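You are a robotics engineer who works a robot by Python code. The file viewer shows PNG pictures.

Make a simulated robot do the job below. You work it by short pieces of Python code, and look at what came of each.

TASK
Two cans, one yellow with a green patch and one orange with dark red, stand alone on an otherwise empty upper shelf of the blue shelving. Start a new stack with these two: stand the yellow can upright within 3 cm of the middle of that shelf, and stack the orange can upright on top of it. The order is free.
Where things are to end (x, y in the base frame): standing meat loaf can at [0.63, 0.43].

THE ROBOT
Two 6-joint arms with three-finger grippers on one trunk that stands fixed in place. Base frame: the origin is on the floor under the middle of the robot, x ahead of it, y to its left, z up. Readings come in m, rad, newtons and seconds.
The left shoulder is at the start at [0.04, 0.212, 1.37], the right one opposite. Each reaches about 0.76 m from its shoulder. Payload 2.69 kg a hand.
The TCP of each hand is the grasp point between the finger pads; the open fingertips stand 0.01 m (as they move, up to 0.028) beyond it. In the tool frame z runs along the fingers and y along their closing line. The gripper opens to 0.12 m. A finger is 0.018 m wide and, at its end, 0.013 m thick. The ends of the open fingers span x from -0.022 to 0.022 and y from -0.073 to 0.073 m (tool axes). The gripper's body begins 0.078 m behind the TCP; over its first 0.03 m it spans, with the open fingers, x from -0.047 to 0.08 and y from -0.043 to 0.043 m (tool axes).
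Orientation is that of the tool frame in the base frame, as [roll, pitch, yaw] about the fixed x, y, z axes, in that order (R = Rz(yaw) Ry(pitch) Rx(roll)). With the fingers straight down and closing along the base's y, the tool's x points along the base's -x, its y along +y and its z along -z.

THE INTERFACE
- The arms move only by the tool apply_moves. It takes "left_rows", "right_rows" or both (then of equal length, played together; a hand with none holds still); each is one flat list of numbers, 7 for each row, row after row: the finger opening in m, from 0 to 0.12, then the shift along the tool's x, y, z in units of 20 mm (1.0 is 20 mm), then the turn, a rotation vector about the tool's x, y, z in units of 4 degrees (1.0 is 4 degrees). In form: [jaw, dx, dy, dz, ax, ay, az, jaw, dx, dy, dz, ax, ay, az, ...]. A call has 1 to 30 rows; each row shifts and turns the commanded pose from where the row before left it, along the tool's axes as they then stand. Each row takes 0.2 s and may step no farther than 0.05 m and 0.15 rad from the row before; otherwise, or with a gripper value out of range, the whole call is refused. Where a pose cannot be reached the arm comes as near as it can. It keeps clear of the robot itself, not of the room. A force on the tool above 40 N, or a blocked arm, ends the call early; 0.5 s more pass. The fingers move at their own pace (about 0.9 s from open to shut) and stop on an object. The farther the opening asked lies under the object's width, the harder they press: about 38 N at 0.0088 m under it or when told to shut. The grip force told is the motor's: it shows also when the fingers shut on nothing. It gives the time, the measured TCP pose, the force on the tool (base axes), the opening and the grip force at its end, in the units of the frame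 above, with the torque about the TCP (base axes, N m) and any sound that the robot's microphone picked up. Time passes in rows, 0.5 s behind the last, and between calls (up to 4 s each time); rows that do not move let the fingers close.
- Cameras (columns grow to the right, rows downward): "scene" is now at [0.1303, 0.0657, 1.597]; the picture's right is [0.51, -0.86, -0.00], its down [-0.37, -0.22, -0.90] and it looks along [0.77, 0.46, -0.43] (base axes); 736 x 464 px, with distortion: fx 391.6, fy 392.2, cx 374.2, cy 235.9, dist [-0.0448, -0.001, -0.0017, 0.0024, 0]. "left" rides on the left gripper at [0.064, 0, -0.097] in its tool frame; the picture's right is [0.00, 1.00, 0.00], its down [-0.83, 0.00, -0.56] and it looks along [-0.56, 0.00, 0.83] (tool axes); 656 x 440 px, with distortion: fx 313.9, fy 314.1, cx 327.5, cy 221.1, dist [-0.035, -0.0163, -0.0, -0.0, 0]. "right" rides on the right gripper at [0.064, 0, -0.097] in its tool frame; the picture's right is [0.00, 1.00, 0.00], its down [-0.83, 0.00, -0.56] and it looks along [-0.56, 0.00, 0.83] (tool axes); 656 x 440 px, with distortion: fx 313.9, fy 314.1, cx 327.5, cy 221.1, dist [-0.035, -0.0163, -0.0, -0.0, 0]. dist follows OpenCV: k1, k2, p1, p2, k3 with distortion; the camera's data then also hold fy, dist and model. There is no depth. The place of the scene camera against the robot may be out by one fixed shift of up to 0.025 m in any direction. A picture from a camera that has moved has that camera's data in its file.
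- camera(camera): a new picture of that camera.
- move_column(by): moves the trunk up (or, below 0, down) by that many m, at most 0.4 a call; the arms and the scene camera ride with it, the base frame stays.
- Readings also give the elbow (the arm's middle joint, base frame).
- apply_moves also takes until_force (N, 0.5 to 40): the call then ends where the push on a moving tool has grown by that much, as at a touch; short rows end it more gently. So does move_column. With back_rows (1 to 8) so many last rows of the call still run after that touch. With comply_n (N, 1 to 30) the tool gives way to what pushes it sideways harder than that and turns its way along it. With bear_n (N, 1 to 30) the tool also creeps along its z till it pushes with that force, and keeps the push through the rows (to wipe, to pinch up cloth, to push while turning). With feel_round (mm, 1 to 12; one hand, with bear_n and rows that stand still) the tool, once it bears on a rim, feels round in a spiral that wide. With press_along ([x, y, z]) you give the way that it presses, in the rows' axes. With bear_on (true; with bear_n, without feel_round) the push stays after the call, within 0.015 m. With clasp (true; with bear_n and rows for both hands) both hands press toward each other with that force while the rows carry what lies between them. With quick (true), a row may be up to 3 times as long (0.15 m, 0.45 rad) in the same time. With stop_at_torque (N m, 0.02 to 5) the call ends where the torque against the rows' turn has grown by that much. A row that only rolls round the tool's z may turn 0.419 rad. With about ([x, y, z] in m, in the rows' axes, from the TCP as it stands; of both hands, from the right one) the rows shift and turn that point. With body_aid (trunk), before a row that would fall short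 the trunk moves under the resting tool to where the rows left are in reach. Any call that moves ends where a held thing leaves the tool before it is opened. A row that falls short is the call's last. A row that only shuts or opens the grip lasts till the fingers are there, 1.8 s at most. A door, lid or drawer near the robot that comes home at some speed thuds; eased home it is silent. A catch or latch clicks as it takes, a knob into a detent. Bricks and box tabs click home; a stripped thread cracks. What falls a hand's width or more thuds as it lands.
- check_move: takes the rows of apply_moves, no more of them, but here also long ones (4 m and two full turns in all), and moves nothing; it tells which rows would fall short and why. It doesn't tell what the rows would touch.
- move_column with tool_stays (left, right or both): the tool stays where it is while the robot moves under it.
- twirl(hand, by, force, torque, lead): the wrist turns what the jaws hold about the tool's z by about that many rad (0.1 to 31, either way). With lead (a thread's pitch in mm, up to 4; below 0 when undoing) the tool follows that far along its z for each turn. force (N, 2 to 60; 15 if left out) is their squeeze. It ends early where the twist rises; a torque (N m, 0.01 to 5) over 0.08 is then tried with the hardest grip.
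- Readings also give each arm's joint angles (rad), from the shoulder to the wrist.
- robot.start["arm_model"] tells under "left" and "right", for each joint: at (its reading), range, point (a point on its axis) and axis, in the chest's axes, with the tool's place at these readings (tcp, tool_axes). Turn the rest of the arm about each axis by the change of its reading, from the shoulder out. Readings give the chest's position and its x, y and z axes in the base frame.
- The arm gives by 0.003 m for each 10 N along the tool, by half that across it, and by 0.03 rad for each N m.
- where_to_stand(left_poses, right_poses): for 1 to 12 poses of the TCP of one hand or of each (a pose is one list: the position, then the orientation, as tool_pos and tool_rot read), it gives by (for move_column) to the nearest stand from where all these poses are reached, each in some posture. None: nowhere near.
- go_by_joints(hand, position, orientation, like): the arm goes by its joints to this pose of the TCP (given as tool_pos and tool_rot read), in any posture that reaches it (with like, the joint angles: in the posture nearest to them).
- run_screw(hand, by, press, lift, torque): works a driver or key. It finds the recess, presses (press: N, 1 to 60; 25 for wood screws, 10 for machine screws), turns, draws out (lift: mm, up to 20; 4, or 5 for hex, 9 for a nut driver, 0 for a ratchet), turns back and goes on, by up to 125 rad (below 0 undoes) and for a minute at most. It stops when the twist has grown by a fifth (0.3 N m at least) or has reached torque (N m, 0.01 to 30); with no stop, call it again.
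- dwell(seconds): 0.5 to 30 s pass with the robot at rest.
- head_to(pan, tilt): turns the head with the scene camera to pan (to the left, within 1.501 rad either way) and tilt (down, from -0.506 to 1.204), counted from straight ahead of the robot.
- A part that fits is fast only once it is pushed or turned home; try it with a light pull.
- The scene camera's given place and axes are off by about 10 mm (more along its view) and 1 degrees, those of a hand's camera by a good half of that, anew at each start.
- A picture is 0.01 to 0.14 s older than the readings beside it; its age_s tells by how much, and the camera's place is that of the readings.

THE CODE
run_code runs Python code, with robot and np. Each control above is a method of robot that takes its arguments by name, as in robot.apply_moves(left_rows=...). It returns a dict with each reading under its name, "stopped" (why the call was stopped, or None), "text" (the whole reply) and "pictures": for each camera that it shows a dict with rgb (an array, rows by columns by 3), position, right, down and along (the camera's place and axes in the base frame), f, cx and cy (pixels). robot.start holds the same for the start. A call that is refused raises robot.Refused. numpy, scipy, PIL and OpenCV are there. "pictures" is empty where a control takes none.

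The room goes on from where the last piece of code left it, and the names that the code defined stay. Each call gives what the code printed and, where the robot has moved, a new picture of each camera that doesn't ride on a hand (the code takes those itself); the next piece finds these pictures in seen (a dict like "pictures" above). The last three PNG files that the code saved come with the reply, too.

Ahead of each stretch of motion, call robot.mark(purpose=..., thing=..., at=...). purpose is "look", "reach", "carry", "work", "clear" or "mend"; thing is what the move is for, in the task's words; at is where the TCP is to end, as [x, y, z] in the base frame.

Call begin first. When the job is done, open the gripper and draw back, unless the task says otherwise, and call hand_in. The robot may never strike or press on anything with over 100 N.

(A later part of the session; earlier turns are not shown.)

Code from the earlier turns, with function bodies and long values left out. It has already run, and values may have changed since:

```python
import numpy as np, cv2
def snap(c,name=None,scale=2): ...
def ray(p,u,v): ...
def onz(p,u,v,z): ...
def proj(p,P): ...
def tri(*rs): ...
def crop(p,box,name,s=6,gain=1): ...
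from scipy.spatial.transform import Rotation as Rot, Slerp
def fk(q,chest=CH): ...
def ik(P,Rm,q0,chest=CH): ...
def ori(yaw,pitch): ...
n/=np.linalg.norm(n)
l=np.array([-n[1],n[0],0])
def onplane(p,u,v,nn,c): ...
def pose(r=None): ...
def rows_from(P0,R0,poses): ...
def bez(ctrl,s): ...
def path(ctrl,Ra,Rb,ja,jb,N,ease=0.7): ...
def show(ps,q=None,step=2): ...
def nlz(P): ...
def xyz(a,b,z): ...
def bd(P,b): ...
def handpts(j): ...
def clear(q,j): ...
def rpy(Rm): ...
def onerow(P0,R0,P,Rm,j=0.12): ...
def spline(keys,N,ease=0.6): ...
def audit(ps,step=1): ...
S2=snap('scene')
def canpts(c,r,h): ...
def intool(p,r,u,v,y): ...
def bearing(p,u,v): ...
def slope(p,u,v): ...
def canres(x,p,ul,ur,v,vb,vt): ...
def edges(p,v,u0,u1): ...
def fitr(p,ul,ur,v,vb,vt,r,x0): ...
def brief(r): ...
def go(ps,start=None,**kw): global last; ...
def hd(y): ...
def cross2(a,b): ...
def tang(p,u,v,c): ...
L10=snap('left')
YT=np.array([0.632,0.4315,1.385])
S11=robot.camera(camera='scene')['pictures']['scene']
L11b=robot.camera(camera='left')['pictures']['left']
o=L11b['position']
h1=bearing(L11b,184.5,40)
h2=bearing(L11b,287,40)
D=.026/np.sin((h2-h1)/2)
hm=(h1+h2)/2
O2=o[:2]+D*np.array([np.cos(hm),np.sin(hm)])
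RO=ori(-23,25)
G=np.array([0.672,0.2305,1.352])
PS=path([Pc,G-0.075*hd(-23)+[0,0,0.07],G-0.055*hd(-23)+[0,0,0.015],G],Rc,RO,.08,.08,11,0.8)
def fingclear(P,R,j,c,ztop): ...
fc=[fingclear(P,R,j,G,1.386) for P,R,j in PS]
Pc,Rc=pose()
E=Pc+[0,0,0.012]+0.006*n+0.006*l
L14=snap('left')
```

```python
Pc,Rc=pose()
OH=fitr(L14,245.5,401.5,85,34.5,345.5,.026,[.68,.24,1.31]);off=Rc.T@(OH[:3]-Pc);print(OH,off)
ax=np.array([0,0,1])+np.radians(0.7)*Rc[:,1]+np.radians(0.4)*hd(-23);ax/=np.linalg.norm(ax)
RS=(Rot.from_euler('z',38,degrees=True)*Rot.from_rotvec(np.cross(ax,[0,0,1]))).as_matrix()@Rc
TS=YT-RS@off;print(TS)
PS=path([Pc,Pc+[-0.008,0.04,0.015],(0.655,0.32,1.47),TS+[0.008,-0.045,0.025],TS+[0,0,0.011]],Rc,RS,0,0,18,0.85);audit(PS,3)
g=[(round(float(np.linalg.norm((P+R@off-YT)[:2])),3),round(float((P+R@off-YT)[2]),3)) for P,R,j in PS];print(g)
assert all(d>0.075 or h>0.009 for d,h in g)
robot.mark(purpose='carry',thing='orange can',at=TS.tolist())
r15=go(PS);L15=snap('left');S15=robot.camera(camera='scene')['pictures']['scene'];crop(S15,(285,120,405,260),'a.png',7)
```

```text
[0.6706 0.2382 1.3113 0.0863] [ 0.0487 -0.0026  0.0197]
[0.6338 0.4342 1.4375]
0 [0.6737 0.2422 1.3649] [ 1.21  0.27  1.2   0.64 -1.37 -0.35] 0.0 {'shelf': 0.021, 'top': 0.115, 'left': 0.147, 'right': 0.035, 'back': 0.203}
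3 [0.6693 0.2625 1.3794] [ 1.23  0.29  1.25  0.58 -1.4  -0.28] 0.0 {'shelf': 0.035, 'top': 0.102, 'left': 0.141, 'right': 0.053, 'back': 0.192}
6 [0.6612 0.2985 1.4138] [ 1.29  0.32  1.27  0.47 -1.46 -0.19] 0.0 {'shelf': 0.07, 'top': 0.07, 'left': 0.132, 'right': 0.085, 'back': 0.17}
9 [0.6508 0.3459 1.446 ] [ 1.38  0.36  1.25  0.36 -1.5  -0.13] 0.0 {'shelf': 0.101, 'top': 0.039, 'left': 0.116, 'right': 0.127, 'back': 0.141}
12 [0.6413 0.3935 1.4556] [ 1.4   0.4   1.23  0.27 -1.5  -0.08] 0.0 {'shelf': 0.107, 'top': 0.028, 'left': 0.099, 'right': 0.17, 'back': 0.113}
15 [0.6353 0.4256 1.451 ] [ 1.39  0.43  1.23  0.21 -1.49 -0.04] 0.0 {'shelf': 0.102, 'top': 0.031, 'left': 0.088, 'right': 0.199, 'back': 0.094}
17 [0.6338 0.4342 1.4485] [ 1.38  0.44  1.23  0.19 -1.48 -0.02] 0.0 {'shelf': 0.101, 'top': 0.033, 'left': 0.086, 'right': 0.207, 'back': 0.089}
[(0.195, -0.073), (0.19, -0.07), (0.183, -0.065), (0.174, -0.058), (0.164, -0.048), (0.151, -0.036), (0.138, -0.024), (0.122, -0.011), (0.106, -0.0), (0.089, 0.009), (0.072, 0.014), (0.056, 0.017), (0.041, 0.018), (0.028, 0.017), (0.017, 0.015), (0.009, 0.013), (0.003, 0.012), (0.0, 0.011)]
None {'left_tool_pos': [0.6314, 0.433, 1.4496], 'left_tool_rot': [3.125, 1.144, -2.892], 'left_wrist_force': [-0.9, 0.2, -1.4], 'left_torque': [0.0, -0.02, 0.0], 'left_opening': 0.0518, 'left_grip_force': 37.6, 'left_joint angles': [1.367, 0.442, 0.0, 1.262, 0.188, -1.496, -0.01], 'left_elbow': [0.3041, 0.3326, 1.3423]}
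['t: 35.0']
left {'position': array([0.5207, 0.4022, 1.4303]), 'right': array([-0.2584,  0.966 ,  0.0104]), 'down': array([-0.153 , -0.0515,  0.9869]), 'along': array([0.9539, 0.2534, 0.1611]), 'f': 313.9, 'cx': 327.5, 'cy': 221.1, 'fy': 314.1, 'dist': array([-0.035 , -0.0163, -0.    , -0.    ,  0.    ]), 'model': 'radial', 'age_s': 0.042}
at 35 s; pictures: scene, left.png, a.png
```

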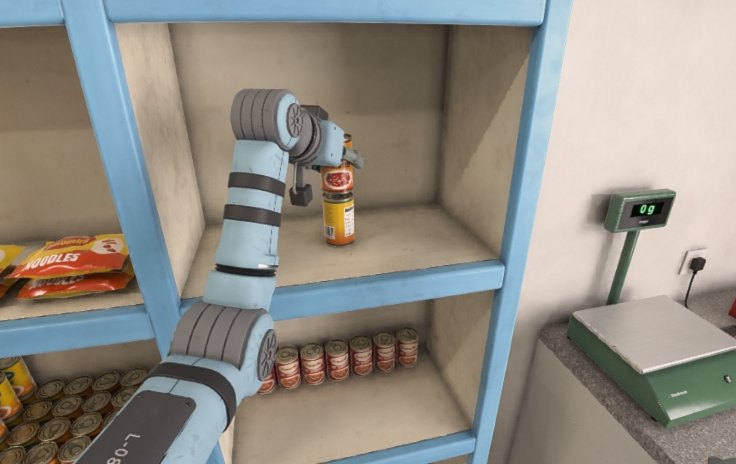

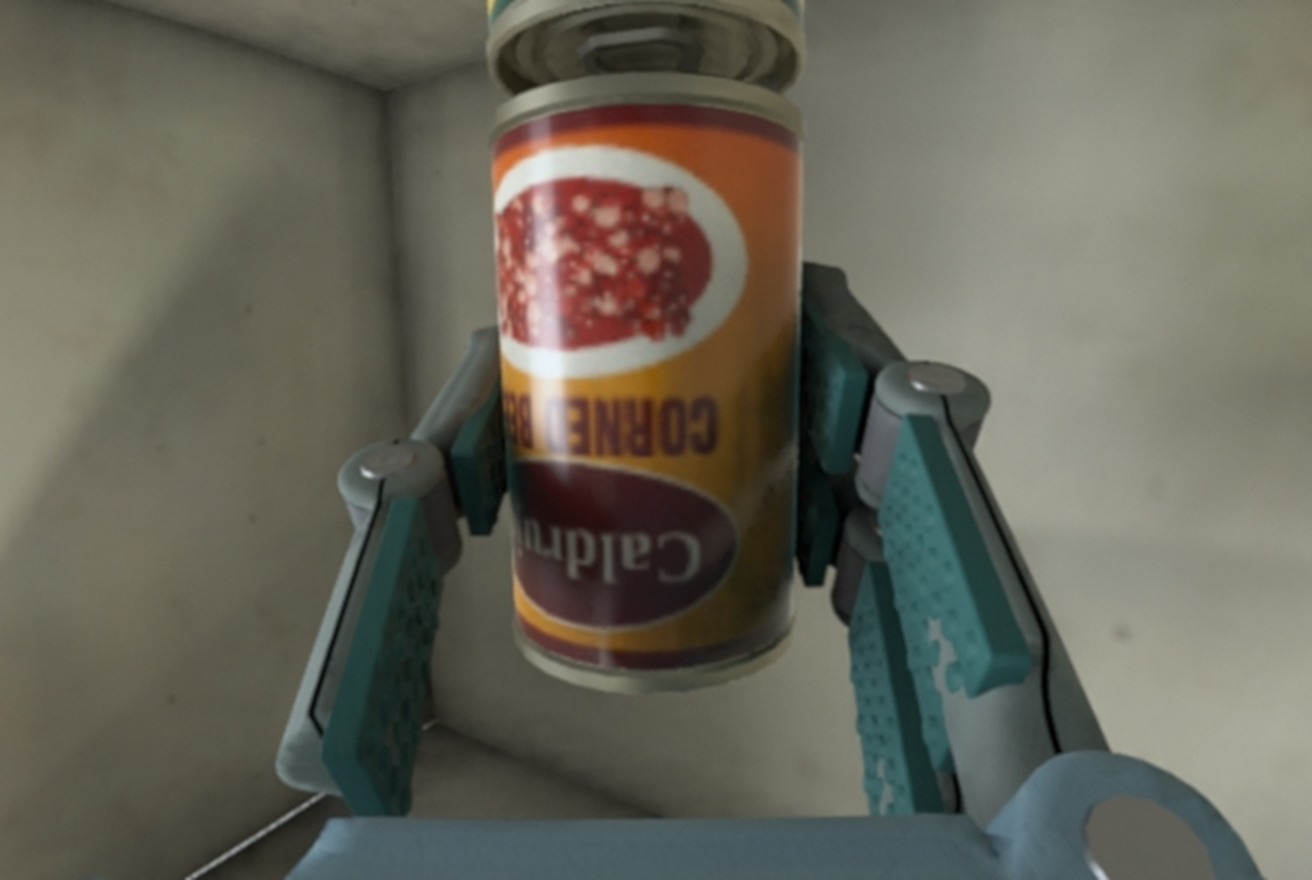

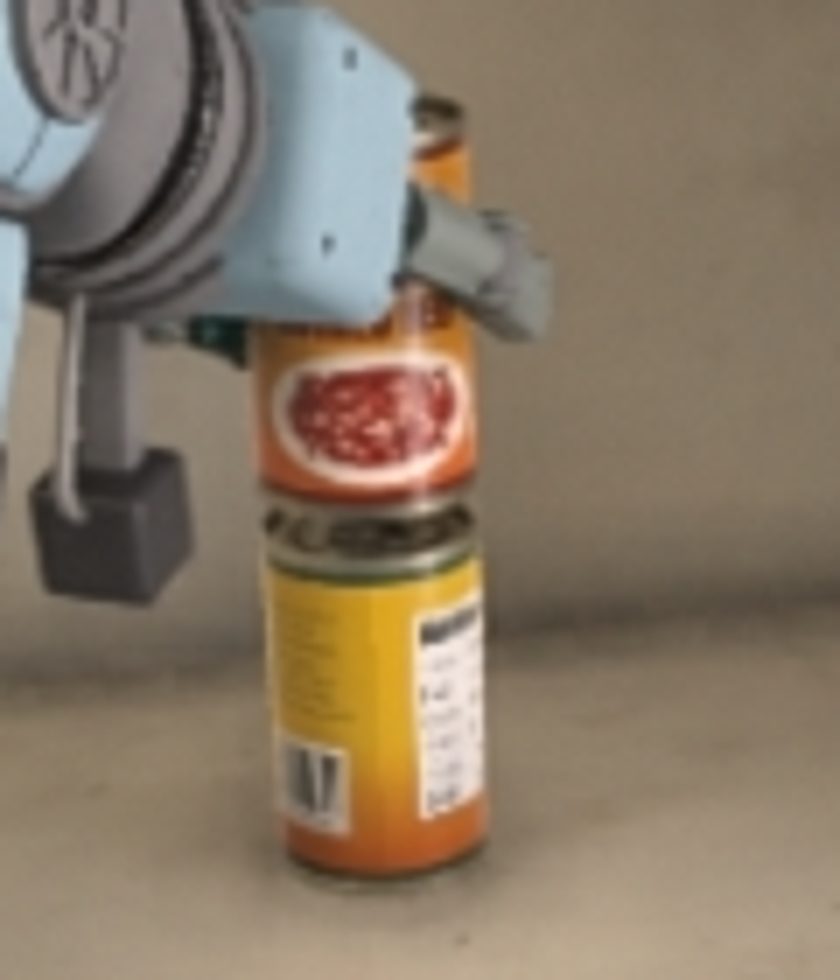

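```python
crop(L15,(230,0,420,90),'a.png',7,1.5)
def cen(p,ul,ur,v,r=.0265):
    o=p['position'];h1=bearing(p,ul,v);h2=bearing(p,ur,v);D=r/np.sin((h2-h1)/2);hm=(h1+h2)/2;return o[:2]+D*np.array([np.cos(hm),np.sin(hm)]),D
def prof(p,v,u0,u1): return dict(zip(range(u0,u1),p['rgb'][v-1:v+2,u0:u1].astype(float).mean((0,2)).round().astype(int).tolist()))
for p,v in((L15,24),(L14,66)): print(prof(p,v,239,249),prof(p,v,398,408))
print(cen(L15,243,402.7,24),cen(L15,243.3,402.8,66))
```

```text
{239: 84, 240: 83, 241: 82, 242: 93, 243: 116, 244: 127, 245: 120, 246: 108, 247: 103, 248: 96} {398: 94, 399: 105, 400: 109, 401: 111, 402: 110, 403: 105, 404: 101, 405: 101, 406: 100, 407: 100}
{239: 81, 240: 79, 241: 77, 242: 83, 243: 111, 244: 147, 245: 177, 246: 198, 247: 212, 248: 216} {398: 60, 399: 60, 400: 63, 401: 70, 402: 77, 403: 76, 404: 73, 405: 75, 406: 76, 407: 76}
(array([0.6314, 0.4308]), np.float64(0.11437159523032102)) (array([0.6302, 0.4304]), np.float64(0.11309886935692033))
at 35 s; pictures: a.png
```

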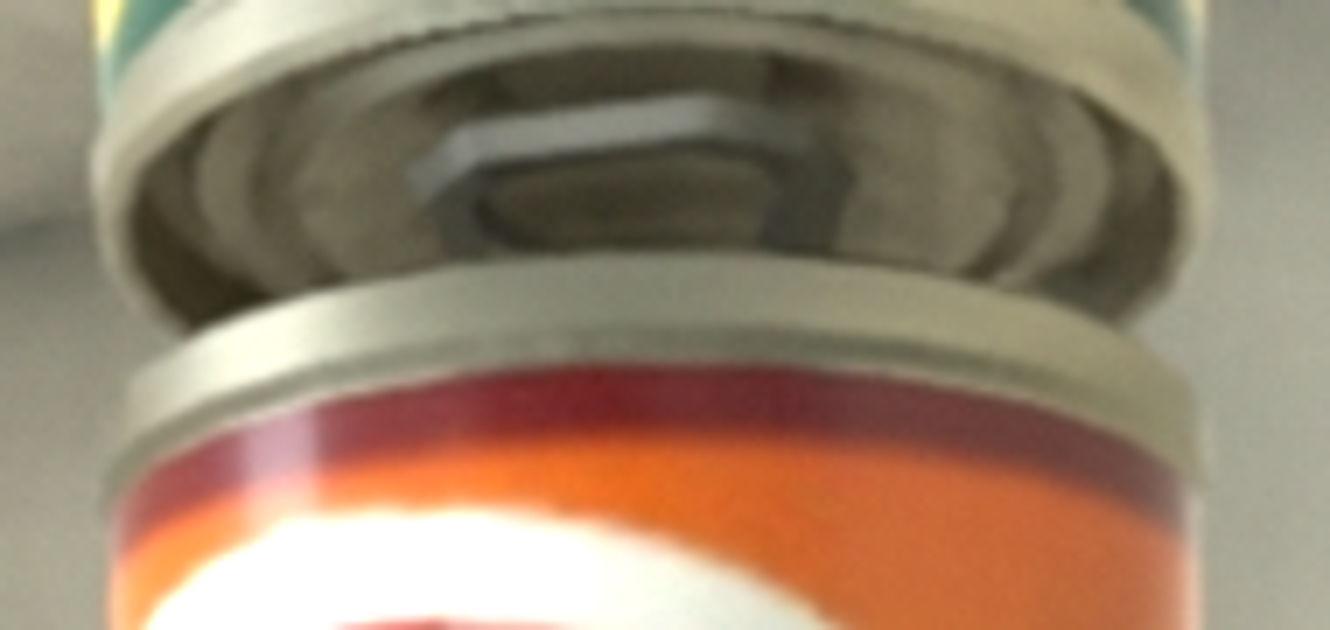

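```python
Pc,Rc=pose();dxy=np.array([0.0014,0.0003,0])
PS=[(Pc+dxy+[0,0,-d],Rc,0) for d in (0.004,0.0075,0.010,0.0115,0.0128,0.014,0.0152,0.0164)]
r16=go(PS,until_force=3.0);L16=snap('left');crop(L16,(230,0,420,90),'a.png',7,1.5)
```

```text
stopped in row 5 (left hand): the force on the tool changed by as much as was asked; the commanded pose now lies on the row's line, as far along as the tool got {'left_tool_pos': [0.6342, 0.4328, 1.4399], 'left_tool_rot': [3.125, 1.142, -2.892], 'left_wrist_force': [-0.6, 0.6, -1.3], 'left_torque': [0.06, 0.0, 0.0], 'left_opening': 0.0518, 'left_grip_force': 38.1, 'left_joint angles': [1.339, 0.445, 0.0, 1.276, 0.194, -1.485, -0.003], 'left_elbow': [0.3043, 0.3371, 1.3389]}
['t: 36.5', "stopped in row 5 (left hand): the force on the tool changed by as much as was asked; the commanded pose now lies on the row's line, as far along as the tool got"]
left {'position': array([0.5232, 0.4032, 1.4214]), 'right': array([-0.2588,  0.9658,  0.0102]), 'down': array([-0.1529, -0.0515,  0.9869]), 'along': array([0.9537, 0.2538, 0.1611]), 'f': 313.9, 'cx': 327.5, 'cy': 221.1, 'fy': 314.1, 'dist': array([-0.035 , -0.0163, -0.    , -0.    ,  0.    ]), 'model': 'radial', 'age_s': 0.041}
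at 36 s; pictures: scene, left.png, a.png
```

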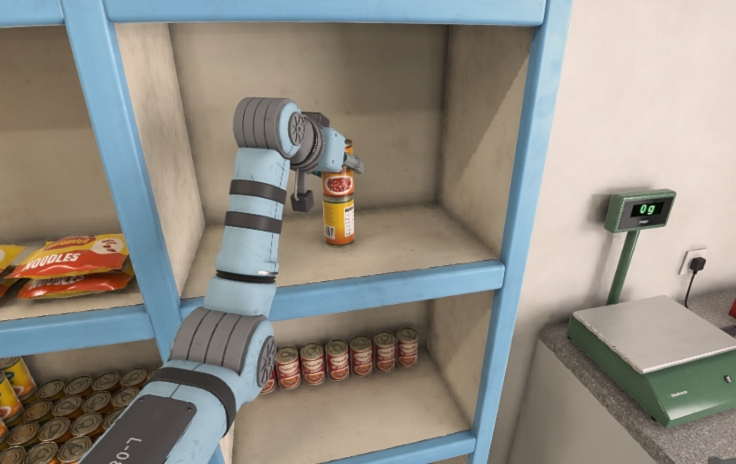

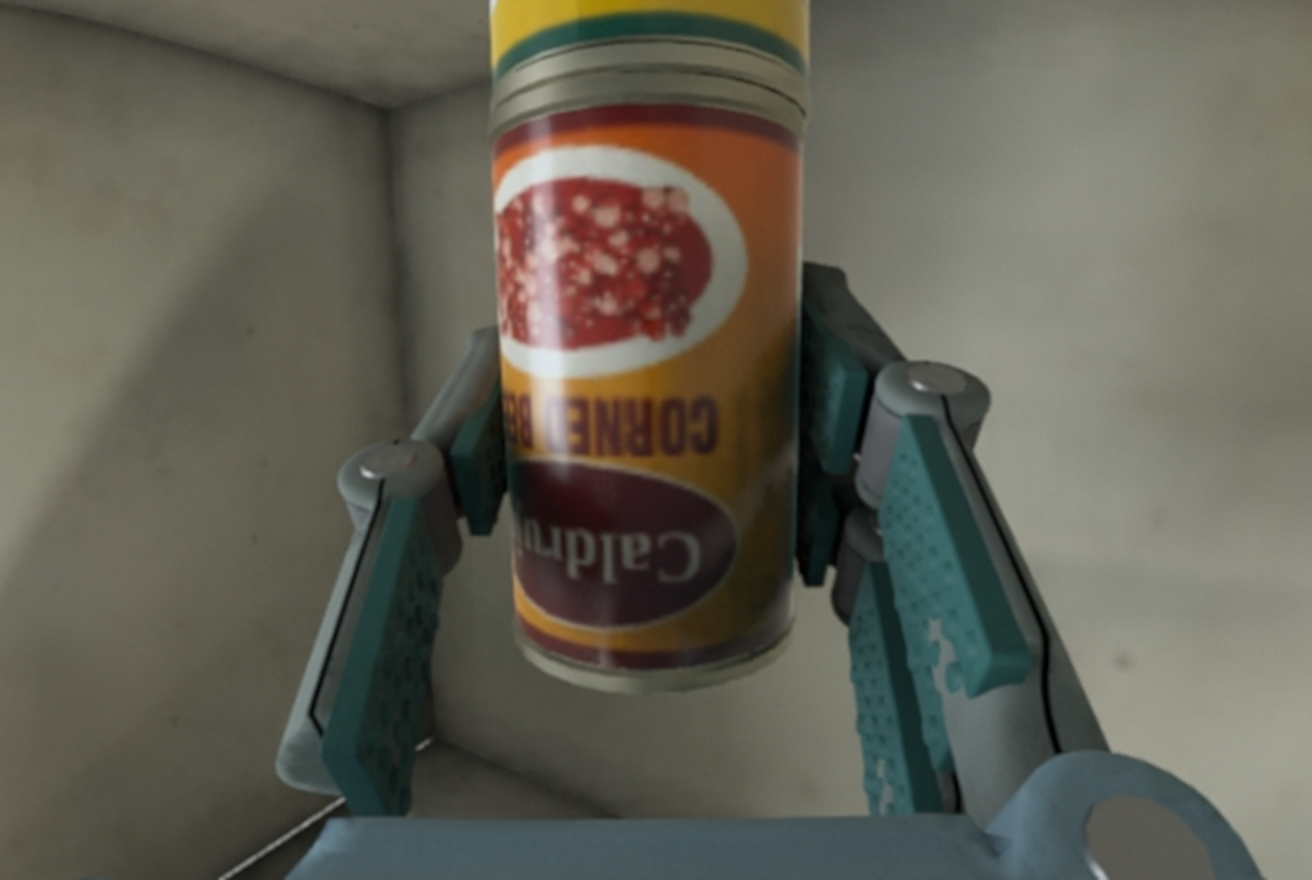

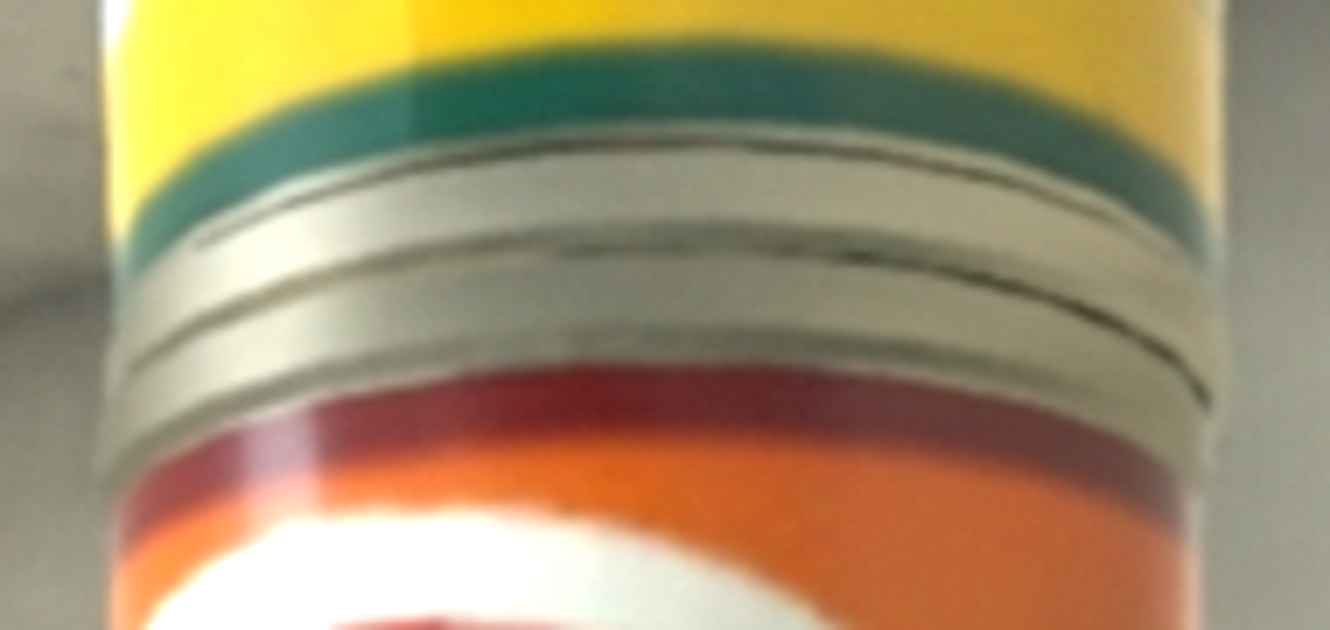

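```python
Pc,Rc=pose();E=Pc-0.135*hd(14.8)+[0,0,-0.02]
PS=path([Pc,Pc-0.07*hd(14.8),E],Rc,ori(14.8,12),.095,.095,10);audit(PS,3)
print([fingclear(P,R,j,YT,1.473) for P,R,j in PS])
robot.mark(purpose='clear',thing='orange can',at=E.tolist())
r17=go([(Pc,Rc,.095)]+PS);L17=snap('left');S17=robot.camera(camera='scene')['pictures']['scene'];crop(S17,(285,120,405,260),'a.png',7)
```

```text
0 [0.6275 0.431  1.4399] [ 1.32  0.45  1.31  0.2  -1.5   0.01] 0.0 {'shelf': 0.094, 'top': 0.045, 'left': 0.086, 'right': 0.168, 'back': 0.072}
3 [0.5853 0.4199 1.4372] [ 1.16  0.53  1.64  0.28 -1.6   0.12] 0.0 {'shelf': 0.084, 'top': 0.079, 'left': 0.082, 'right': 0.19, 'back': 0.11}
6 [0.5343 0.4064 1.4284] [ 0.98  0.67  1.98  0.39 -1.63  0.31] 0.0 {'shelf': 0.067, 'top': 0.112, 'left': 0.083, 'right': 0.217, 'back': 0.157}
9 [0.5037 0.3983 1.4199] [ 0.84  0.8   2.16  0.45 -1.61  0.47] 0.0 {'shelf': 0.063, 'top': 0.134, 'left': 0.083, 'right': 0.234, 'back': 0.185}
[0.02, 0.02, 0.02, 0.023, 0.032, 0.045, 0.058, 0.071, 0.081, 0.087]
None {'left_tool_pos': [0.5017, 0.3992, 1.421], 'left_tool_rot': [3.113, 1.362, -2.915], 'left_wrist_force': [0.0, -0.2, -0.7], 'left_torque': [-0.01, 0.0, 0.0], 'left_opening': 0.0941, 'left_grip_force': 0.1, 'left_joint angles': [0.84, 0.815, 0.0, 2.166, 0.459, -1.597, 0.475], 'left_elbow': [0.2101, 0.4224, 1.2576]}
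['t: 39.8']
left {'position': array([0.3978, 0.3716, 1.3791]), 'right': array([-0.2504,  0.9681,  0.0087]), 'down': array([-0.3608, -0.1017,  0.9271]), 'along': array([0.8984, 0.229 , 0.3748]), 'f': 313.9, 'cx': 327.5, 'cy': 221.1, 'fy': 314.1, 'dist': array([-0.035 , -0.0163, -0.    , -0.    ,  0.    ]), 'model': 'radial', 'age_s': 0.025}
at 40 s; pictures: scene, left.png, a.png
```

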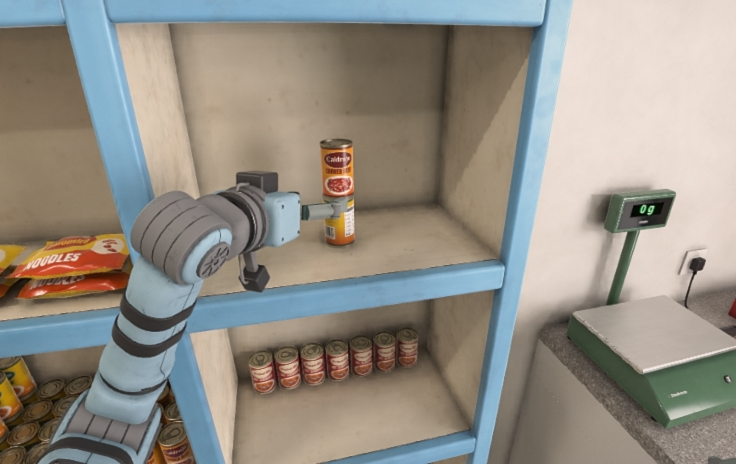

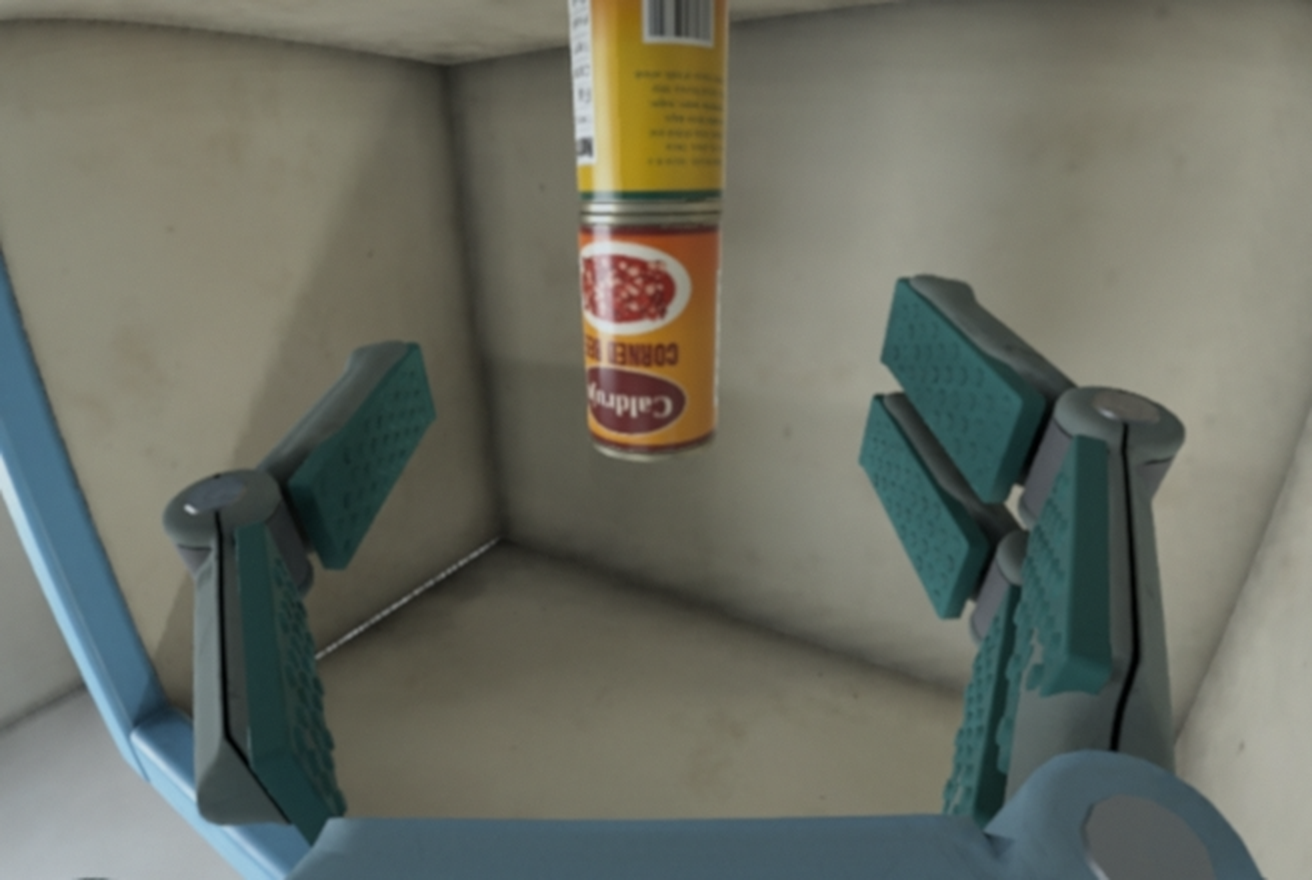

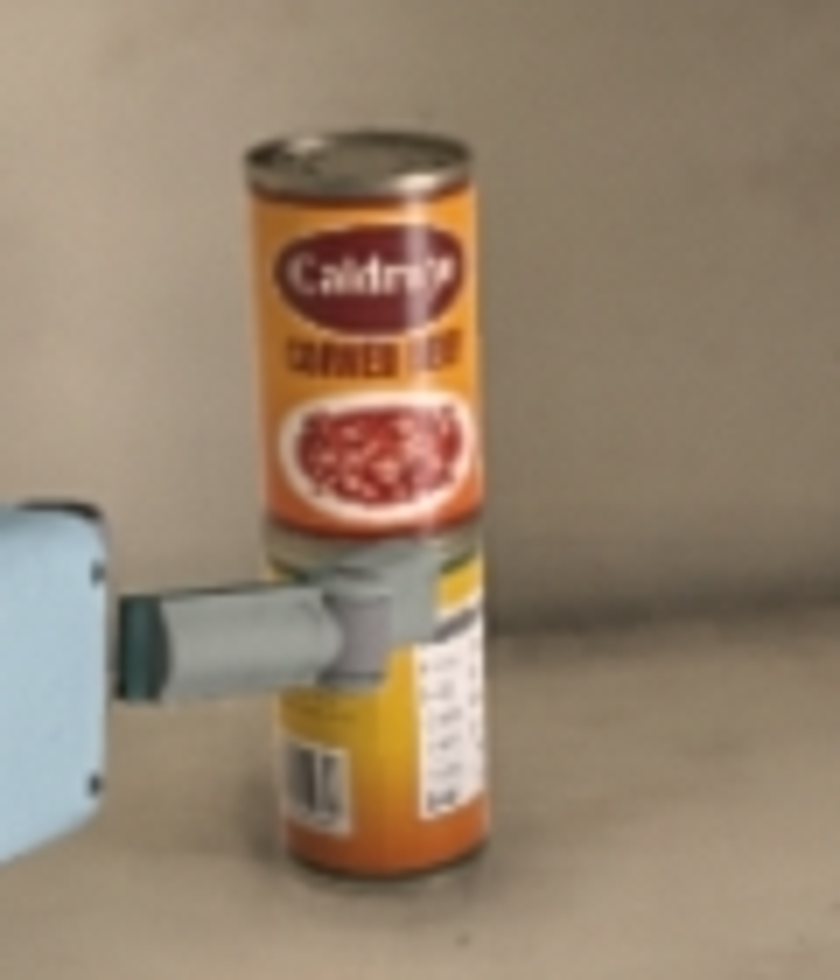

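Request:
hand_in()

```text
Handed in.
```

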